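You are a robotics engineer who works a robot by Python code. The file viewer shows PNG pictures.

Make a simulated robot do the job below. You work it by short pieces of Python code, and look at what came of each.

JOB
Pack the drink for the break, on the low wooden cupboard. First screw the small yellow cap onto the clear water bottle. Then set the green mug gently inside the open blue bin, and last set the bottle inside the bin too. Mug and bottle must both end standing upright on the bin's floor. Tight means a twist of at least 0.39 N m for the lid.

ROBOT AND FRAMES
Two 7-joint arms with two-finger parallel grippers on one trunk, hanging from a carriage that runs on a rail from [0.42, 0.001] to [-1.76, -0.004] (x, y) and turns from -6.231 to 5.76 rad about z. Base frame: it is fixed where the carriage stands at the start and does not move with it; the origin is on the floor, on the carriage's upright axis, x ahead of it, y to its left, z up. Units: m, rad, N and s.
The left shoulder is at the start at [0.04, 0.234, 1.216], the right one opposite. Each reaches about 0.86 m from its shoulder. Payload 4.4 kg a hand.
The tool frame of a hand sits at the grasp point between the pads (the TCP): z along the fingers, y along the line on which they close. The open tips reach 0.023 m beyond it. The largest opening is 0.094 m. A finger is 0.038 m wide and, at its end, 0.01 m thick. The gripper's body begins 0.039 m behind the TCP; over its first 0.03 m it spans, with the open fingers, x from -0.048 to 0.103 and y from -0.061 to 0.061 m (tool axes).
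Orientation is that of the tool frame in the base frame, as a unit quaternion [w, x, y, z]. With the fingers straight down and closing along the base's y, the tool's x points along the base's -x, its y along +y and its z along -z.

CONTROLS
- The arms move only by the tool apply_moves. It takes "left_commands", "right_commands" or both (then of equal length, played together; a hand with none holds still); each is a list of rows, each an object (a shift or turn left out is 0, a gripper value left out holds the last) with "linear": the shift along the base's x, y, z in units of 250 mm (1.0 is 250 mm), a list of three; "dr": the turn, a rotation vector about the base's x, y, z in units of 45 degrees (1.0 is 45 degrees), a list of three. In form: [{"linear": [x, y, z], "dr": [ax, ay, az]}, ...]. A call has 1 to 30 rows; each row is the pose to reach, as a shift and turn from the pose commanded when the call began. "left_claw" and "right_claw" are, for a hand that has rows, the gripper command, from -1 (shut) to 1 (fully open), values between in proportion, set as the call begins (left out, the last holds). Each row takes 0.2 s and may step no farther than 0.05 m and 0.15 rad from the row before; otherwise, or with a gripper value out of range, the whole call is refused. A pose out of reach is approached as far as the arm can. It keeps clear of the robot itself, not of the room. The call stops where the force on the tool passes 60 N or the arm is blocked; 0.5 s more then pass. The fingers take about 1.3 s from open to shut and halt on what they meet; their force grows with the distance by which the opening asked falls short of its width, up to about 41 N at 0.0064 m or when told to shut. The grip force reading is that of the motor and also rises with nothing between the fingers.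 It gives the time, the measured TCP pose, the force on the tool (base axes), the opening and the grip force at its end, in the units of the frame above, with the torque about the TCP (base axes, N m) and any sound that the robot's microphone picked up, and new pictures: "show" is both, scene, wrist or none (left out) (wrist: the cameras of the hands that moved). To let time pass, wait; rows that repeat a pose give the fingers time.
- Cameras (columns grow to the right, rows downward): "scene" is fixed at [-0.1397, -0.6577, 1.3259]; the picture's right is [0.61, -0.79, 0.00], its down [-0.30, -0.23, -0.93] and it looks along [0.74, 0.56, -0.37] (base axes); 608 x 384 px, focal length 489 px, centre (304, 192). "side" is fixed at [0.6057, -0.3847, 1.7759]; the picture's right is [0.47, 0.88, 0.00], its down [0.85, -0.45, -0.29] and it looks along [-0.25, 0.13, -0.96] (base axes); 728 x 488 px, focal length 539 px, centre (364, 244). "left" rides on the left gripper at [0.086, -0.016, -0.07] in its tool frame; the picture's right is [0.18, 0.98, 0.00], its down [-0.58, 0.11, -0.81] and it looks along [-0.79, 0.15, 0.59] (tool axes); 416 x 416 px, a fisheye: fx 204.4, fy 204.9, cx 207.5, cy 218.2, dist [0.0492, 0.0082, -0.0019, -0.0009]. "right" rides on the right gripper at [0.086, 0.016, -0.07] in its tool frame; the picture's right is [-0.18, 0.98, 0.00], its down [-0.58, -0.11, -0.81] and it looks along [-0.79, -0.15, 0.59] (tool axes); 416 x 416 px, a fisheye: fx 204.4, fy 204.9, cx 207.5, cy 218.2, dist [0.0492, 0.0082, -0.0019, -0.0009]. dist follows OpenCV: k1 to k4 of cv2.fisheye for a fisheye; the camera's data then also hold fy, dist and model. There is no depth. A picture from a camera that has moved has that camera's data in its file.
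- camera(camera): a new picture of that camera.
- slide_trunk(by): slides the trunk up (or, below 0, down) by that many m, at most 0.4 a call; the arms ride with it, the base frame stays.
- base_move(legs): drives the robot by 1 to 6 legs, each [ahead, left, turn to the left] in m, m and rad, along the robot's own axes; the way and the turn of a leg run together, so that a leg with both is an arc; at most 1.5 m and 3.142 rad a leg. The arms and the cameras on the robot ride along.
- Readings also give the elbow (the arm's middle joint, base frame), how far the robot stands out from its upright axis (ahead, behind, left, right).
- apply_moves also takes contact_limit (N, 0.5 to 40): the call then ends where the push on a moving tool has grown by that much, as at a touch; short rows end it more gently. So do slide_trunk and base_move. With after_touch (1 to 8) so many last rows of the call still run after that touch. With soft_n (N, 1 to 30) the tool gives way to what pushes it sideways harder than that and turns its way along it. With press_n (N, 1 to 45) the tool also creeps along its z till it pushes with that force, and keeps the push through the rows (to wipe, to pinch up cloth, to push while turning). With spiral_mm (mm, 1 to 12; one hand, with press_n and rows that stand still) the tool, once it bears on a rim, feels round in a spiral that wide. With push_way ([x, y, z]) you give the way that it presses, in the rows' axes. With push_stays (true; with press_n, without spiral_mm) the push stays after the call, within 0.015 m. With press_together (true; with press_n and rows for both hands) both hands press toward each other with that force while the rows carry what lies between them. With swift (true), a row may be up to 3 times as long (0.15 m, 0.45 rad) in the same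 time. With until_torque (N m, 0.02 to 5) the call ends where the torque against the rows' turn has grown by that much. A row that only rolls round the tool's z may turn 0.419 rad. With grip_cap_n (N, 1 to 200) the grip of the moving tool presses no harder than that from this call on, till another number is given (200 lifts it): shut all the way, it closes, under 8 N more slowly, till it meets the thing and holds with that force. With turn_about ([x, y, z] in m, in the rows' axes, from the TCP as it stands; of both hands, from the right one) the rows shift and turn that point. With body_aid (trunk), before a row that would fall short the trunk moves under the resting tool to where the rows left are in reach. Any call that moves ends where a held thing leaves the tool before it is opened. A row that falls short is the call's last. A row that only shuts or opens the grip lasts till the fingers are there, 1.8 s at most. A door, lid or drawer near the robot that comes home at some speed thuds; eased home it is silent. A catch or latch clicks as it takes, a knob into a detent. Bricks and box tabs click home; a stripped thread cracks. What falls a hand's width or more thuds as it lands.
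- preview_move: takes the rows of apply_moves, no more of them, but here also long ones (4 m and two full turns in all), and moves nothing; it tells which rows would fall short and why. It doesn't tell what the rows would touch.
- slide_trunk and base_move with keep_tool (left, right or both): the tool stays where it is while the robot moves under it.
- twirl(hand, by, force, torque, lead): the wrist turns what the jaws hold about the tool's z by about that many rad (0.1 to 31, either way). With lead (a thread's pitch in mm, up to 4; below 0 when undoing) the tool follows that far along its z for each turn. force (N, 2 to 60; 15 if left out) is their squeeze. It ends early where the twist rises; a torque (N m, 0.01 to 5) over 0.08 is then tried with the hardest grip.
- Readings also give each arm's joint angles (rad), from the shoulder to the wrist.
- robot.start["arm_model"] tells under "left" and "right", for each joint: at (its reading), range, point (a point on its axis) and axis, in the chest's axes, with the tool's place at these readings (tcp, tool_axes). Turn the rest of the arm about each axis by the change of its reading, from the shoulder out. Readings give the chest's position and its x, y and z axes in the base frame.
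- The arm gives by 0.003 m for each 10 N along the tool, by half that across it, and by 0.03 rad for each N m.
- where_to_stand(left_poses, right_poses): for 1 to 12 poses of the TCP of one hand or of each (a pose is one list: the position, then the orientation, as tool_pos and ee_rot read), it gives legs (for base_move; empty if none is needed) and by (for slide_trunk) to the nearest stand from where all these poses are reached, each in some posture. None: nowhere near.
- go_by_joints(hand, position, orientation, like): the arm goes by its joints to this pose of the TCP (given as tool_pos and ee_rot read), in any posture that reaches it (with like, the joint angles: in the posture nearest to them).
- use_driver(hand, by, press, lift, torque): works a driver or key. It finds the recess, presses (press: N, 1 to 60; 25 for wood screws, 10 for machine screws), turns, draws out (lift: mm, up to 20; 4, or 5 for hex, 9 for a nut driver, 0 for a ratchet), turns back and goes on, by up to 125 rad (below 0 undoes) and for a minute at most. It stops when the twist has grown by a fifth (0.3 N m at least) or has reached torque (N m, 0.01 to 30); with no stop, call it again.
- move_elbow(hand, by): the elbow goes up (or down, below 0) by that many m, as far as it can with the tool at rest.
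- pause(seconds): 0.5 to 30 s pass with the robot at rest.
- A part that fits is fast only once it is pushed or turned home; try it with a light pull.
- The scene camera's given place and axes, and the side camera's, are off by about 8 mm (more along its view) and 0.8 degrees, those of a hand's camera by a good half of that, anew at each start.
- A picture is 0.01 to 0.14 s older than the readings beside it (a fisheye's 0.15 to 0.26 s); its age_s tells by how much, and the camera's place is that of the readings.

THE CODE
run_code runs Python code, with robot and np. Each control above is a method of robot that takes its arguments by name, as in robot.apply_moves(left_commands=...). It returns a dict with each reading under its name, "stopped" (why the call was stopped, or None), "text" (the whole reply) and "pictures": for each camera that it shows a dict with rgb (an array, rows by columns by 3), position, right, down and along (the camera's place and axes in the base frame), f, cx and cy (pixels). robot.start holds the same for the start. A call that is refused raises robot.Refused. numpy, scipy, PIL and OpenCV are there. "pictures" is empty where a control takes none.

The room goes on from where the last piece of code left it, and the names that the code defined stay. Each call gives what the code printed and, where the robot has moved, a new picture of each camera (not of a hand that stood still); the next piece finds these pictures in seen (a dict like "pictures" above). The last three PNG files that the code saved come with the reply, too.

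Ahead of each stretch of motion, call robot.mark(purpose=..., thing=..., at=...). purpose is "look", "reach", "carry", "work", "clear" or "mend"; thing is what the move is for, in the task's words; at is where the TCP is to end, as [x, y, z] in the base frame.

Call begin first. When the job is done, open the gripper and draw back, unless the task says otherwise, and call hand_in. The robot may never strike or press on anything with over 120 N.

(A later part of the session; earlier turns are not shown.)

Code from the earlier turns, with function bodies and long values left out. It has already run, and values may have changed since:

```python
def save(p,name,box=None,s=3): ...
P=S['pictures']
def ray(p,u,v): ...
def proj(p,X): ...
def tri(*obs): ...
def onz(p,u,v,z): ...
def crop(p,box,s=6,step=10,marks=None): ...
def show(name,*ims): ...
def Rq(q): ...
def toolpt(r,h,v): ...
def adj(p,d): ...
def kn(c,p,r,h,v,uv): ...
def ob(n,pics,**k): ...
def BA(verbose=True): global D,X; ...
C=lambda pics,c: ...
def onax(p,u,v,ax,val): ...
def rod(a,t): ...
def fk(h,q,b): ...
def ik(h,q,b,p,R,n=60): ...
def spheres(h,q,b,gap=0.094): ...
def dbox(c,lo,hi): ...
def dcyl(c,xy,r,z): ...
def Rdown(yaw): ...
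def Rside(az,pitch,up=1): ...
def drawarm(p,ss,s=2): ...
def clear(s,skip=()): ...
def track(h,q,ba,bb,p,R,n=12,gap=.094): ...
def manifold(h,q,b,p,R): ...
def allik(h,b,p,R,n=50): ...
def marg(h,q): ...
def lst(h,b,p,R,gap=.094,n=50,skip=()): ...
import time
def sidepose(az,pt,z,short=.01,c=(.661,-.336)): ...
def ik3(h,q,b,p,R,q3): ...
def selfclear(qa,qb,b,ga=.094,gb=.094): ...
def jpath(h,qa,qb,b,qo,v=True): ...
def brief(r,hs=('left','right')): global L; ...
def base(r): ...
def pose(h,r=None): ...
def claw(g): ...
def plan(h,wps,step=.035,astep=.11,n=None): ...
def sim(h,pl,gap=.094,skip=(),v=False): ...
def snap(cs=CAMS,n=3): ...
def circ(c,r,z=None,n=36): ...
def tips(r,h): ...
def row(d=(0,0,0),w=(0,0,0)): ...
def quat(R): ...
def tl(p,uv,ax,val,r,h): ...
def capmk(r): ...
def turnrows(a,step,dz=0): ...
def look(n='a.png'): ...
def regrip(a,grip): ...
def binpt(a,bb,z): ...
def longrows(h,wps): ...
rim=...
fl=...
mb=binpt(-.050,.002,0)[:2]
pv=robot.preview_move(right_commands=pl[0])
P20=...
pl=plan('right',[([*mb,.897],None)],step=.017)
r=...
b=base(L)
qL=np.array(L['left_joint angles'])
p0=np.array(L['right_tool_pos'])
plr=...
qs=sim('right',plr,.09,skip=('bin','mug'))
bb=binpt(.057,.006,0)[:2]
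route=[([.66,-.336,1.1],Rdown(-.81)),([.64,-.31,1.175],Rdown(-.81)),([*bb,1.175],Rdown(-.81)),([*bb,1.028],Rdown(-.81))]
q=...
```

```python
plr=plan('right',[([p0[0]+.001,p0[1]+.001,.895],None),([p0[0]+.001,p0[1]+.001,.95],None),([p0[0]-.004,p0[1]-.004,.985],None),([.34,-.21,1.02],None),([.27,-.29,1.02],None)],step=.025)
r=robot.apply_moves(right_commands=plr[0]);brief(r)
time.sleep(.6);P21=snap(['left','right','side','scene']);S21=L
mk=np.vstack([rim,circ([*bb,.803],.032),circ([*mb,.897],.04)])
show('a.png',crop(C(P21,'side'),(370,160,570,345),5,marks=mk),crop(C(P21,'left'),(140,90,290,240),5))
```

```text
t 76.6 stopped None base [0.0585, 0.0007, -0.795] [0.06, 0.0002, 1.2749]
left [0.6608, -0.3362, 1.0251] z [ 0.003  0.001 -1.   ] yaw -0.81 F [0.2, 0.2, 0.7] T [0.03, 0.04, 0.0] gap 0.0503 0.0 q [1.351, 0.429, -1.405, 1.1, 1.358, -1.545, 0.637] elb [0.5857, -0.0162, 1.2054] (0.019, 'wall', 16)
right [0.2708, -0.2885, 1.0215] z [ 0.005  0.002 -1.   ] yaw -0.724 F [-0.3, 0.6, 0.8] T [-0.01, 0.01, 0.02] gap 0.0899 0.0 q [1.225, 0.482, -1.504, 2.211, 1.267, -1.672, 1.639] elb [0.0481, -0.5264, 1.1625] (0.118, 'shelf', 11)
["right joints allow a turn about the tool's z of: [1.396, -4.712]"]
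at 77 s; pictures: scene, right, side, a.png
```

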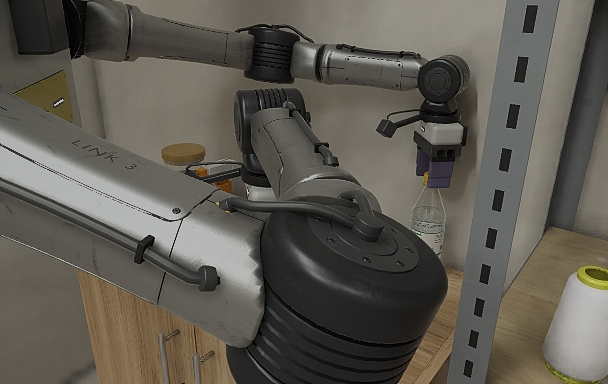

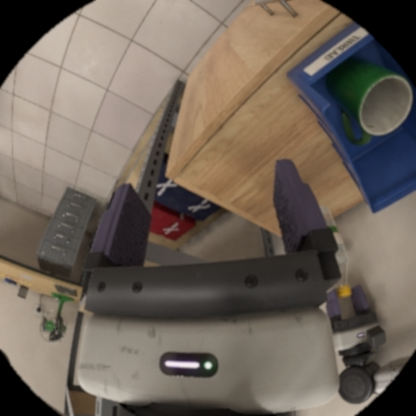

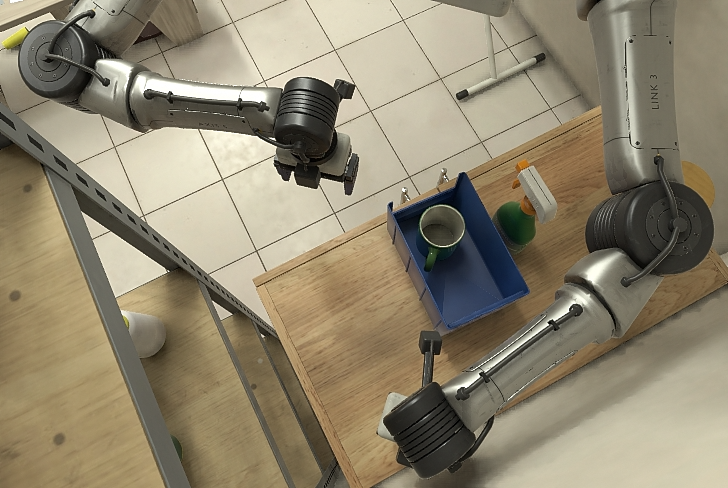

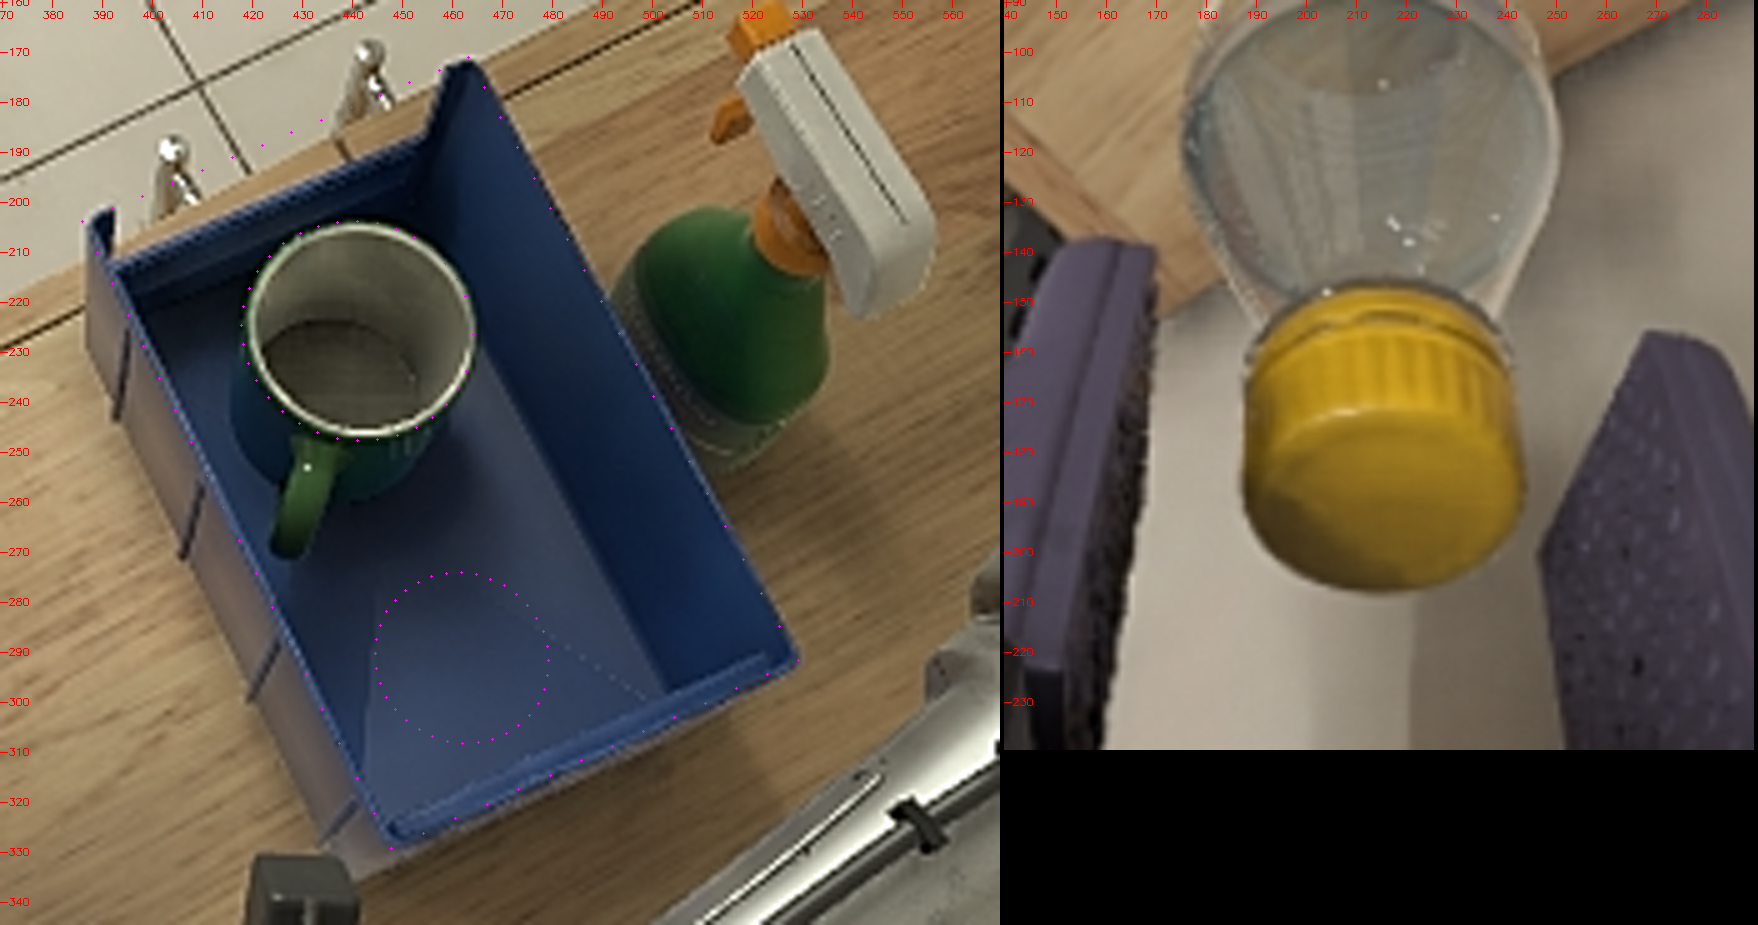

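```python
robot.mark(purpose='reach',thing='clear water bottle',at=list(L['left_tool_pos']))
r=robot.apply_moves(left_commands=[row()],left_claw=-1,grip_cap_n=200);brief(r,['left'])
assert .028<r['left_finger_gap']<.035 and r['left_grip_force']>30
zb=r['left_tool_pos'][2]
robot.mark(purpose='carry',thing='clear water bottle',at=[*bb,zb+.002])
pl=plan('left',[([.659,-.334,1.06],None),([.645,-.315,1.14],None),([.615,-.273,1.173],None),([.528,-.152,1.174],None),([*bb,1.155],Rdown(-.81))],step=.019);print(pl[1])
pv=robot.preview_move(left_commands=pl[0]);print(pv['text'])
if 'every row' in pv['text']:
    r=robot.apply_moves(left_commands=pl[0]);brief(r,['left'])
    time.sleep(.6);P22=snap();S22=L
    tp=L['left_tool_pos'];mk=np.vstack([rim,fl,circ([*tp[:2],.803],.031),circ([*tp[:2],tp[2]-.222],.031)])
    show('a.png',crop(C(P22,'left'),(100,0,330,240),4,marks=mk),crop(C(P22,'right'),(290,80,416,320),4,marks=mk))
```

```text
t 77.6 stopped None base [0.0585, 0.0007, -0.795] [0.0599, 0.0001, 1.2749]
left [0.6608, -0.3363, 1.0251] z [ 0.003  0.001 -1.   ] yaw -0.81 F [-0.1, 0.2, -0.6] T [0.03, 0.0, -0.01] gap 0.0302 41.1 q [1.351, 0.429, -1.405, 1.1, 1.358, -1.545, 0.637] elb [0.5857, -0.0162, 1.2054] (0.02, 'wall', 16)
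["left joints allow a turn about the tool's z of: [3.665, -2.443]"]
[[ 0.661 -0.336  1.035]
 [ 0.66  -0.335  1.047]
 [ 0.659 -0.334  1.06 ]
 [ 0.658 -0.332  1.075]
 [ 0.656 -0.329  1.092]
 [ 0.653 -0.326  1.11 ]
 [ 0.649 -0.32   1.127]
 [ 0.644 -0.314  1.142]
 [ 0.637 -0.303  1.156]
 [ 0.626 -0.288  1.168]
 [ 0.615 -0.273  1.173]
 [ 0.604 -0.257  1.173]
 [ 0.592 -0.241  1.174]
 [ 0.58  -0.224  1.174]
 [ 0.569 -0.208  1.174]
 [ 0.558 -0.193  1.174]
 [ 0.547 -0.178  1.174]
 [ 0.538 -0.166  1.174]
 [ 0.53  -0.155  1.174]
 [ 0.523 -0.145  1.171]
 [ 0.518 -0.138  1.163]
 [ 0.513 -0.132  1.155]]
every row is in reach
t 82.4 stopped None base [0.0585, 0.0007, -0.795] [0.0596, 0.0002, 1.2748]
left [0.5135, -0.1321, 1.1547] z [ 0.003  0.001 -1.   ] yaw -0.807 F [-0.4, -0.1, -4.5] T [-0.01, 0.0, -0.01] gap 0.0303 40.9 q [1.484, 0.953, -1.328, 2.201, 1.628, -1.74, 1.229] elb [0.6297, 0.1672, 1.2628] (0.041, 'wall', 7)
["left joints allow a turn about the tool's z of: [4.189, -1.745]"]
at 82 s; pictures: scene, left, side, a.png
```

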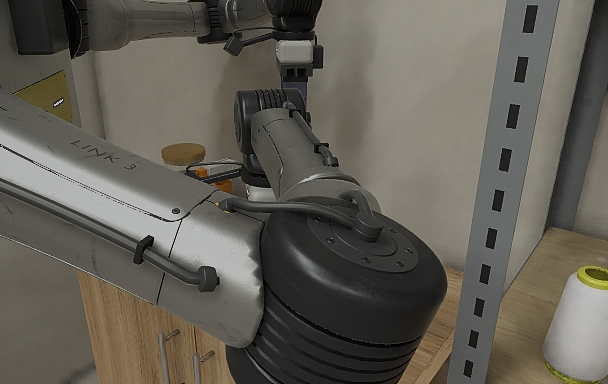

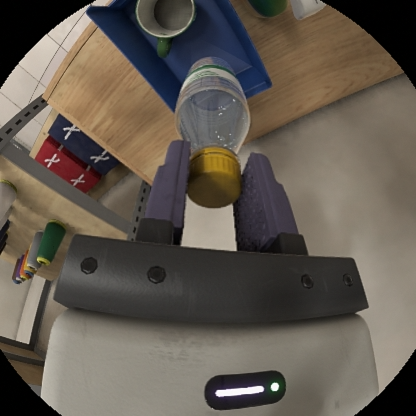

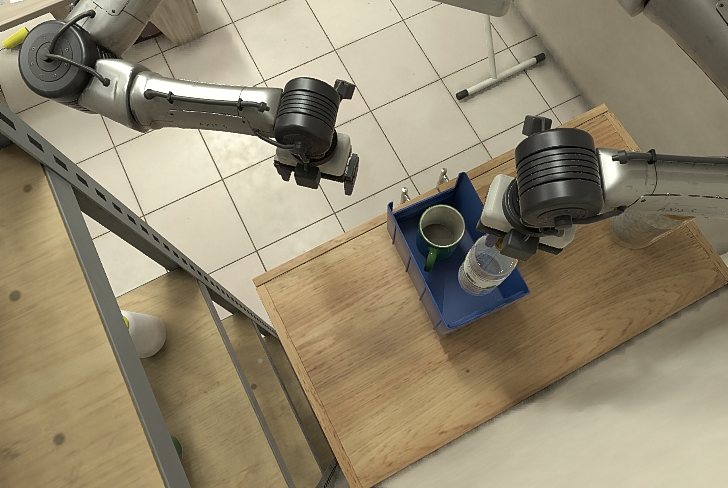

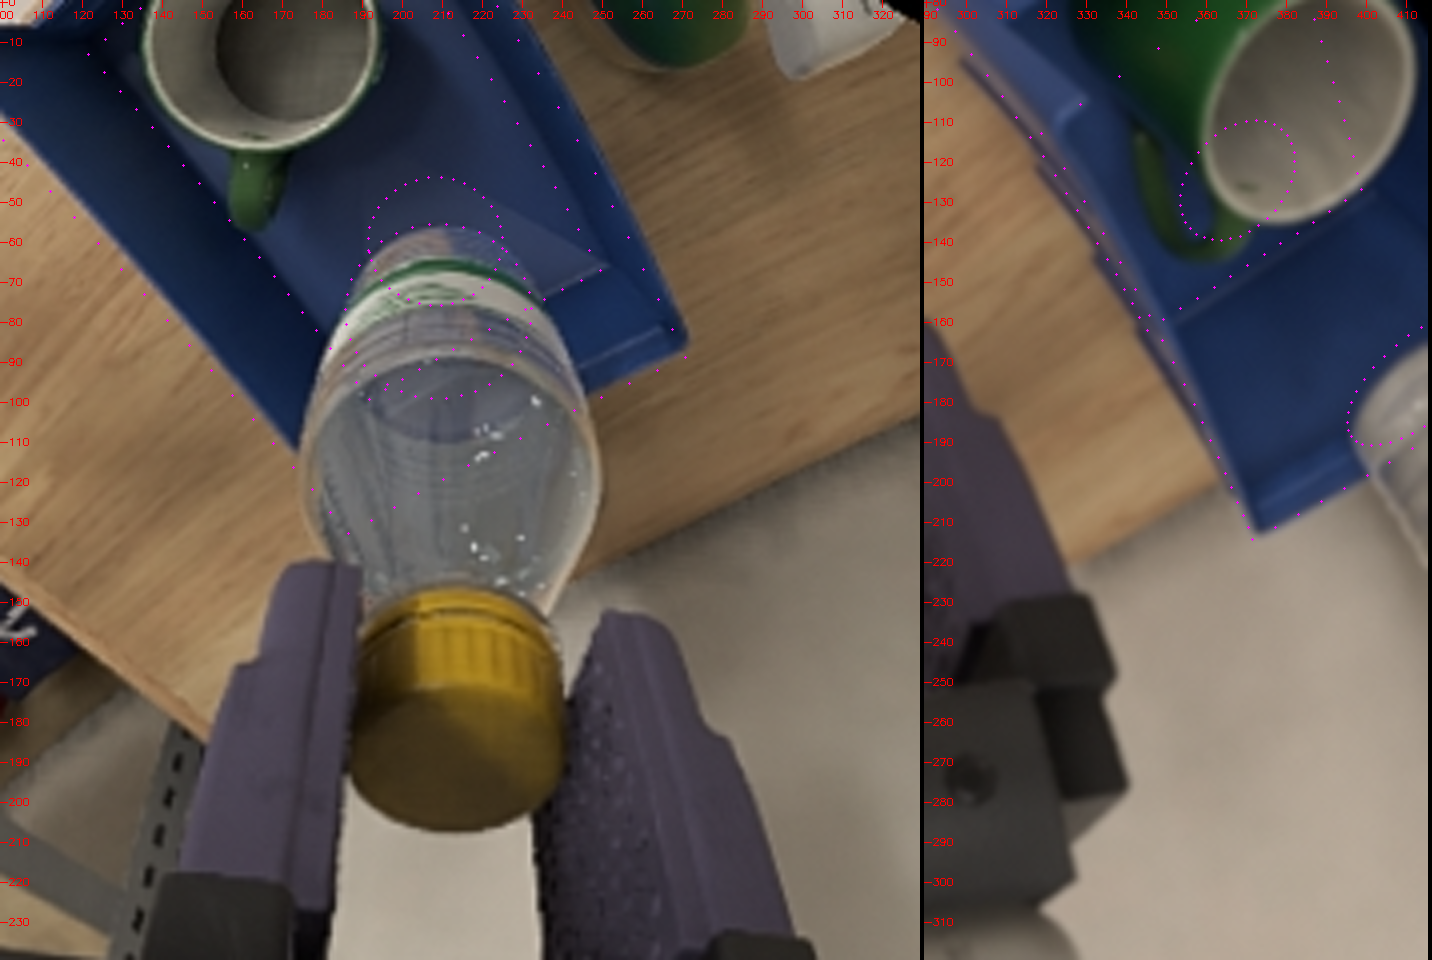

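```python
pl=plan('left',[([bb[0]-.002,bb[1]+.004,1.042],None)],step=.017)
r=robot.apply_moves(left_commands=pl[0]);brief(r,['left'])
assert not r['stopped'] and r['left_force'][2]<-3
r=robot.apply_moves(left_commands=[row([0,0,-z]) for z in np.arange(.002,.0245,.002)],contact_limit=3.5);brief(r,['left'])
```

```text
t 84.4 stopped None base [0.0585, 0.0007, -0.795] [0.0596, 0.0002, 1.2749]
left [0.5088, -0.1268, 1.0426] z [ 0.003  0.001 -1.   ] yaw -0.807 F [0.7, 0.2, -5.0] T [-0.01, 0.01, -0.02] gap 0.0303 41.3 q [1.292, 0.969, -1.464, 2.208, 1.368, -1.567, 1.213] elb [0.6189, 0.1799, 1.2113] (0.047, 'wall', 7)
["left joints allow a turn about the tool's z of: [4.189, -1.745]"]
t 86.6 stopped stopped in row 9 (left hand): the force on the tool changed by as much as was asked; the commanded pose now lies on the row's line, as far along as the tool got base [0.0585, 0.0007, -0.795] [0.0597, 0.0001, 1.2749]
left [0.5109, -0.128, 1.0297] z [ 0.001  0.002 -1.   ] yaw -0.81 F [1.1, 0.9, -2.4] T [0.07, 0.02, 0.01] gap 0.0303 41.0 q [1.269, 0.965, -1.475, 2.196, 1.342, -1.552, 1.206] elb [0.6202, 0.1781, 1.2051] (0.048, 'wall', 7)
["left joints allow a turn about the tool's z of: [4.189, -1.745]", "stopped in row 9 (left hand): the force on the tool changed by as much as was asked; the commanded pose now lies on the row's line, as far along as the tool got"]
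at 87 s; pictures: scene, left, side
```

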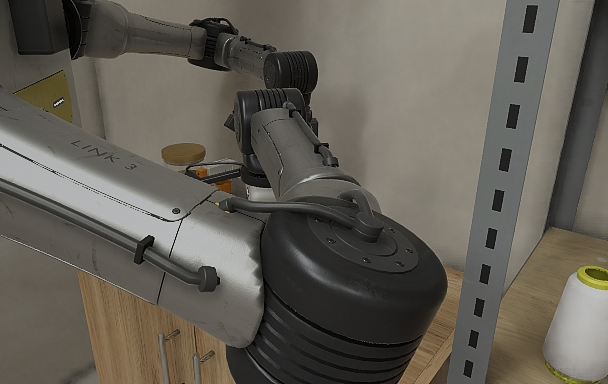

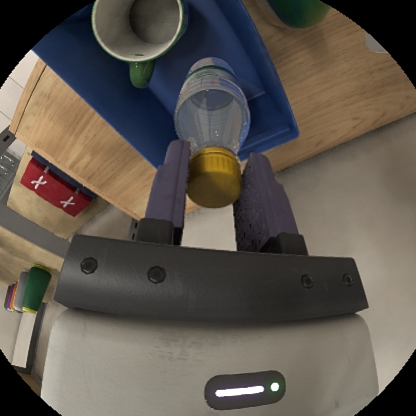

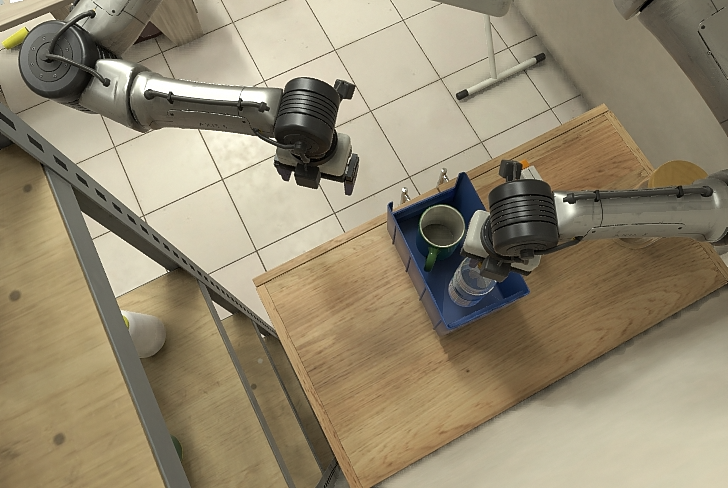

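```python
r=robot.apply_moves(left_commands=[row([0,0,-.0008])]);brief(r,['left'])
robot.mark(purpose='clear',thing='clear water bottle',at=[.505,-.135,1.17])
r=robot.apply_moves(left_commands=[row()],left_claw=claw(.06));brief(r,['left'])
assert r['left_finger_gap']>.05
p0=np.array(r['left_tool_pos'])
pl=plan('left',[(p0+[0,0,.05],None),([.505,-.135,1.17],None)],step=.028)
r=robot.apply_moves(left_commands=pl[0],left_claw=1);brief(r)
time.sleep(1);P23=snap()
show('a.png',crop(P23['left'],(90,0,330,200),4),crop(P23['side'],(370,160,570,345),4))
show('b.png',crop(P23['right'],(280,20,416,260),4),crop(P['side'],(370,100,728,345),2,20),crop(P23['side'],(370,100,728,345),2,20))
```

```text
t 86.8 stopped None base [0.0585, 0.0007, -0.795] [0.0597, 0.0002, 1.2749]
left [0.5109, -0.1279, 1.0297] z [ 0.001  0.002 -1.   ] yaw -0.81 F [-0.4, 0.9, -2.5] T [0.04, 0.06, 0.03] gap 0.0303 40.8 q [1.269, 0.965, -1.475, 2.196, 1.342, -1.552, 1.206] elb [0.6202, 0.1781, 1.2051] (0.048, 'wall', 7)
["left joints allow a turn about the tool's z of: [4.189, -1.745]"]
t 87.8 stopped None base [0.0585, 0.0007, -0.795] [0.0599, 0.0001, 1.2749]
left [0.5112, -0.1279, 1.0292] z [ 0.001  0.002 -1.   ] yaw -0.81 F [-0.6, 0.7, 0.0] T [0.01, -0.04, -0.01] gap 0.0602 0.0 q [1.267, 0.965, -1.475, 2.196, 1.342, -1.55, 1.206] elb [0.6202, 0.1781, 1.2051] (0.047, 'wall', 7)
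["left joints allow a turn about the tool's z of: [4.189, -1.745]"]
t 89.5 stopped None base [0.0586, 0.0007, -0.795] [0.0604, 0.0, 1.2739]
left [0.5029, -0.1346, 1.1681] z [ 0.003  0.001 -1.   ] yaw -0.81 F [0.0, -0.2, -1.0] T [0.01, -0.01, 0.01] gap 0.0939 0.1 q [1.522, 0.932, -1.326, 2.213, 1.67, -1.756, 1.267] elb [0.629, 0.1594, 1.2713] (0.039, 'wall', 7)
right [0.2717, -0.2894, 1.02] z [ 0.001  0.002 -1.   ] yaw -0.724 F [-0.3, -0.6, -1.2] T [0.01, -0.01, 0.04] gap 0.0899 0.1 q [1.227, 0.482, -1.504, 2.211, 1.269, -1.674, 1.639] elb [0.0475, -0.5274, 1.1612] (0.117, 'shelf', 11)
["left joints allow a turn about the tool's z of: [4.189, -1.745]"]
at 89 s; pictures: scene, left, side, a.png, b.png
```

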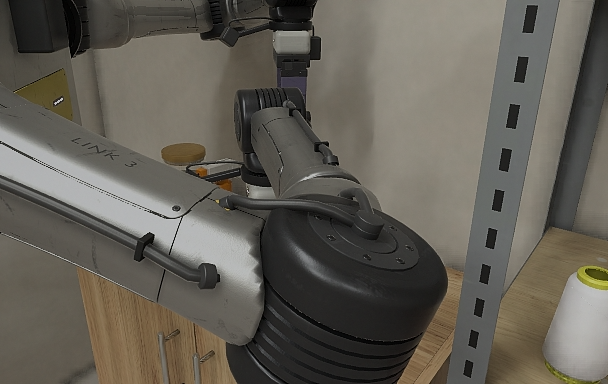

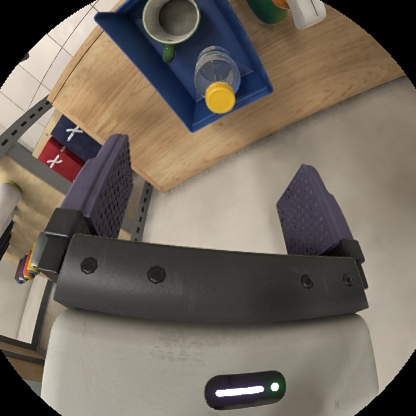

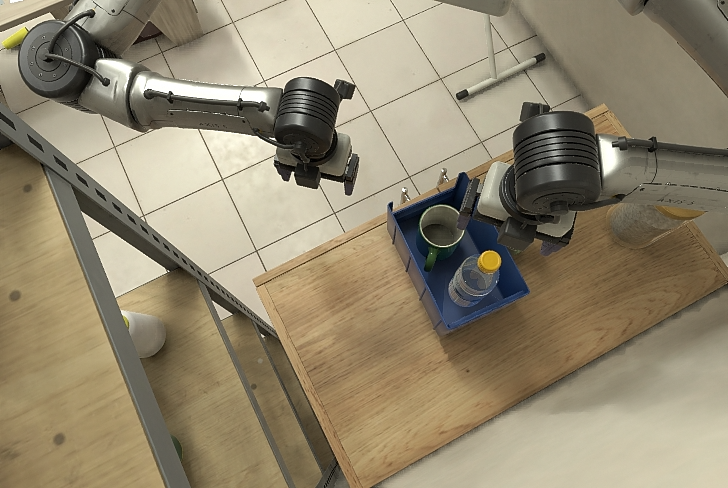

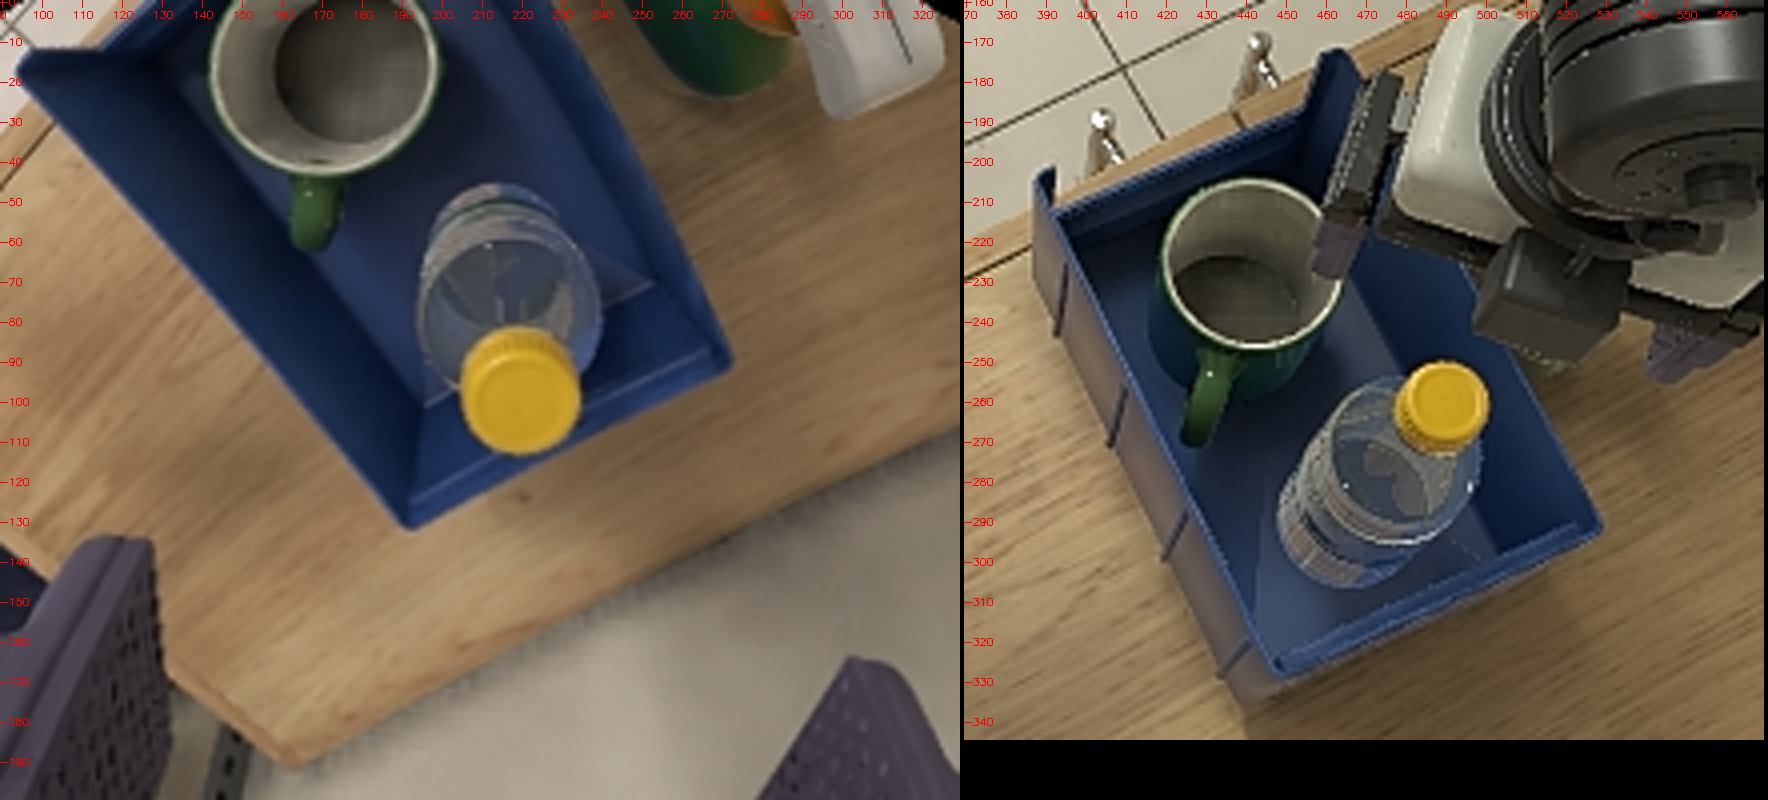

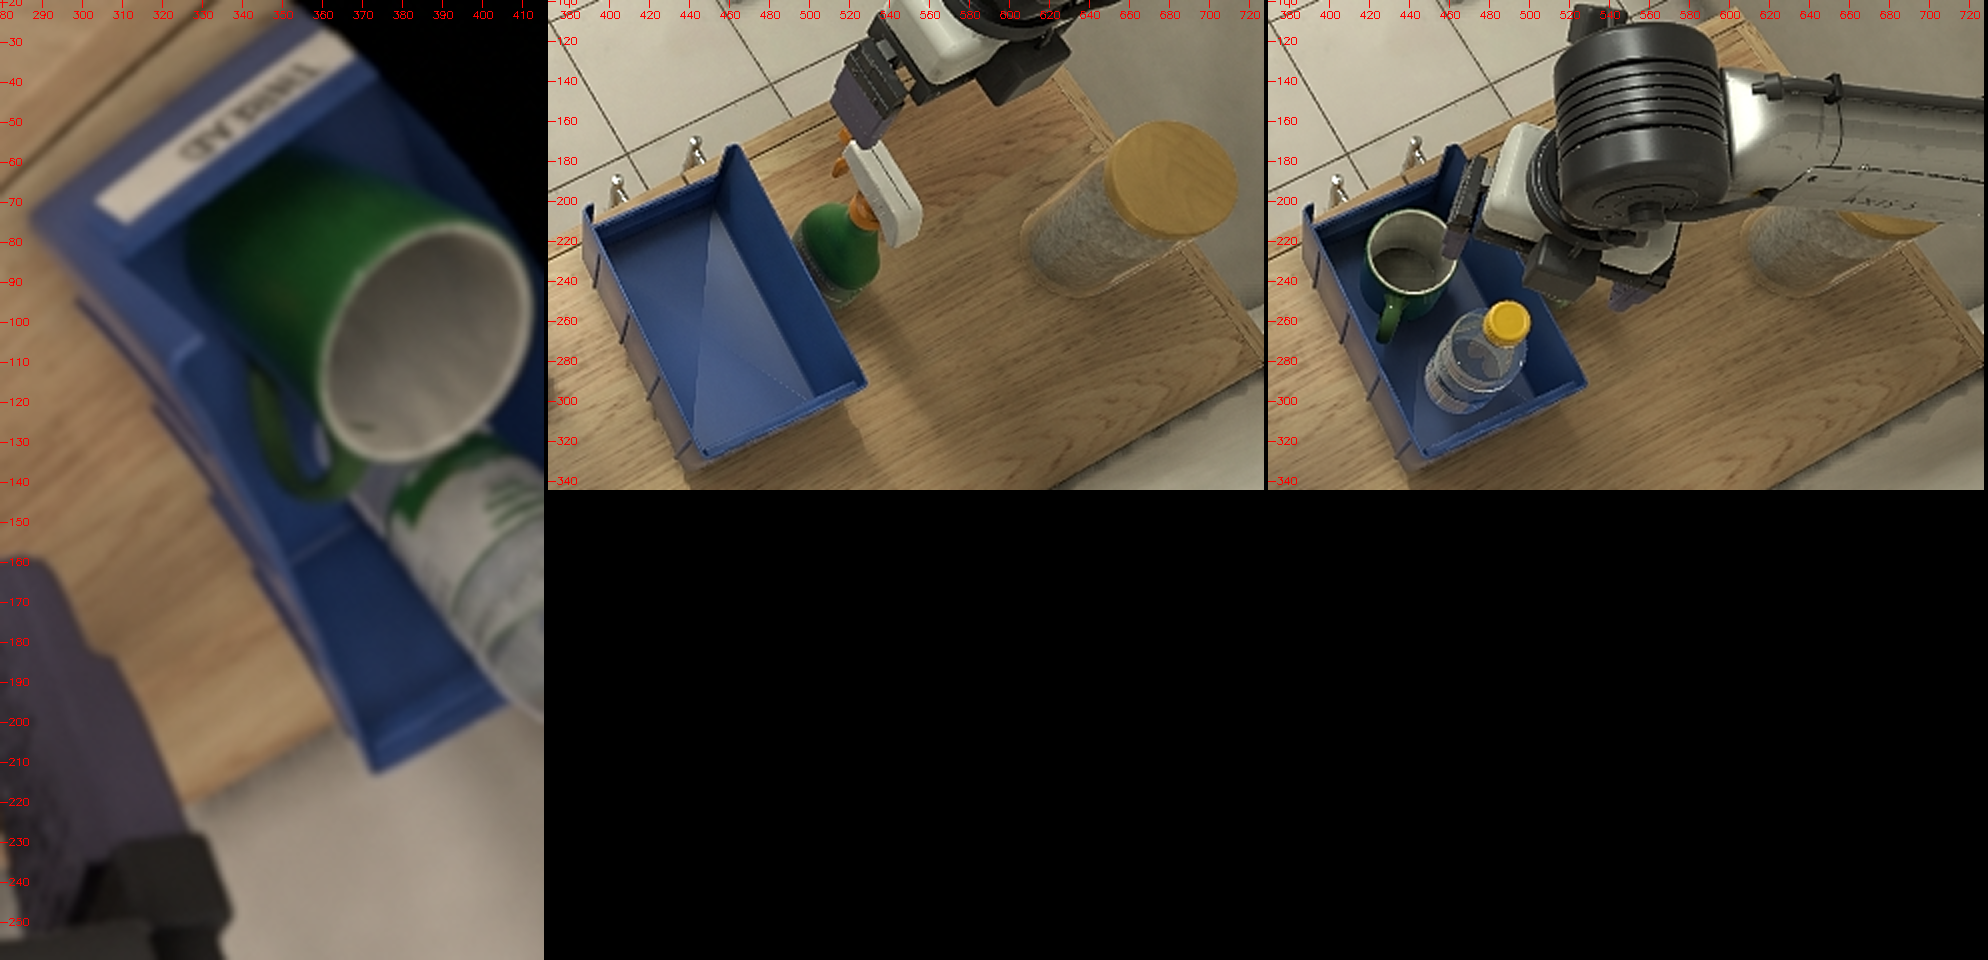

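Request:
hand_in()

```text
Handed in.
```

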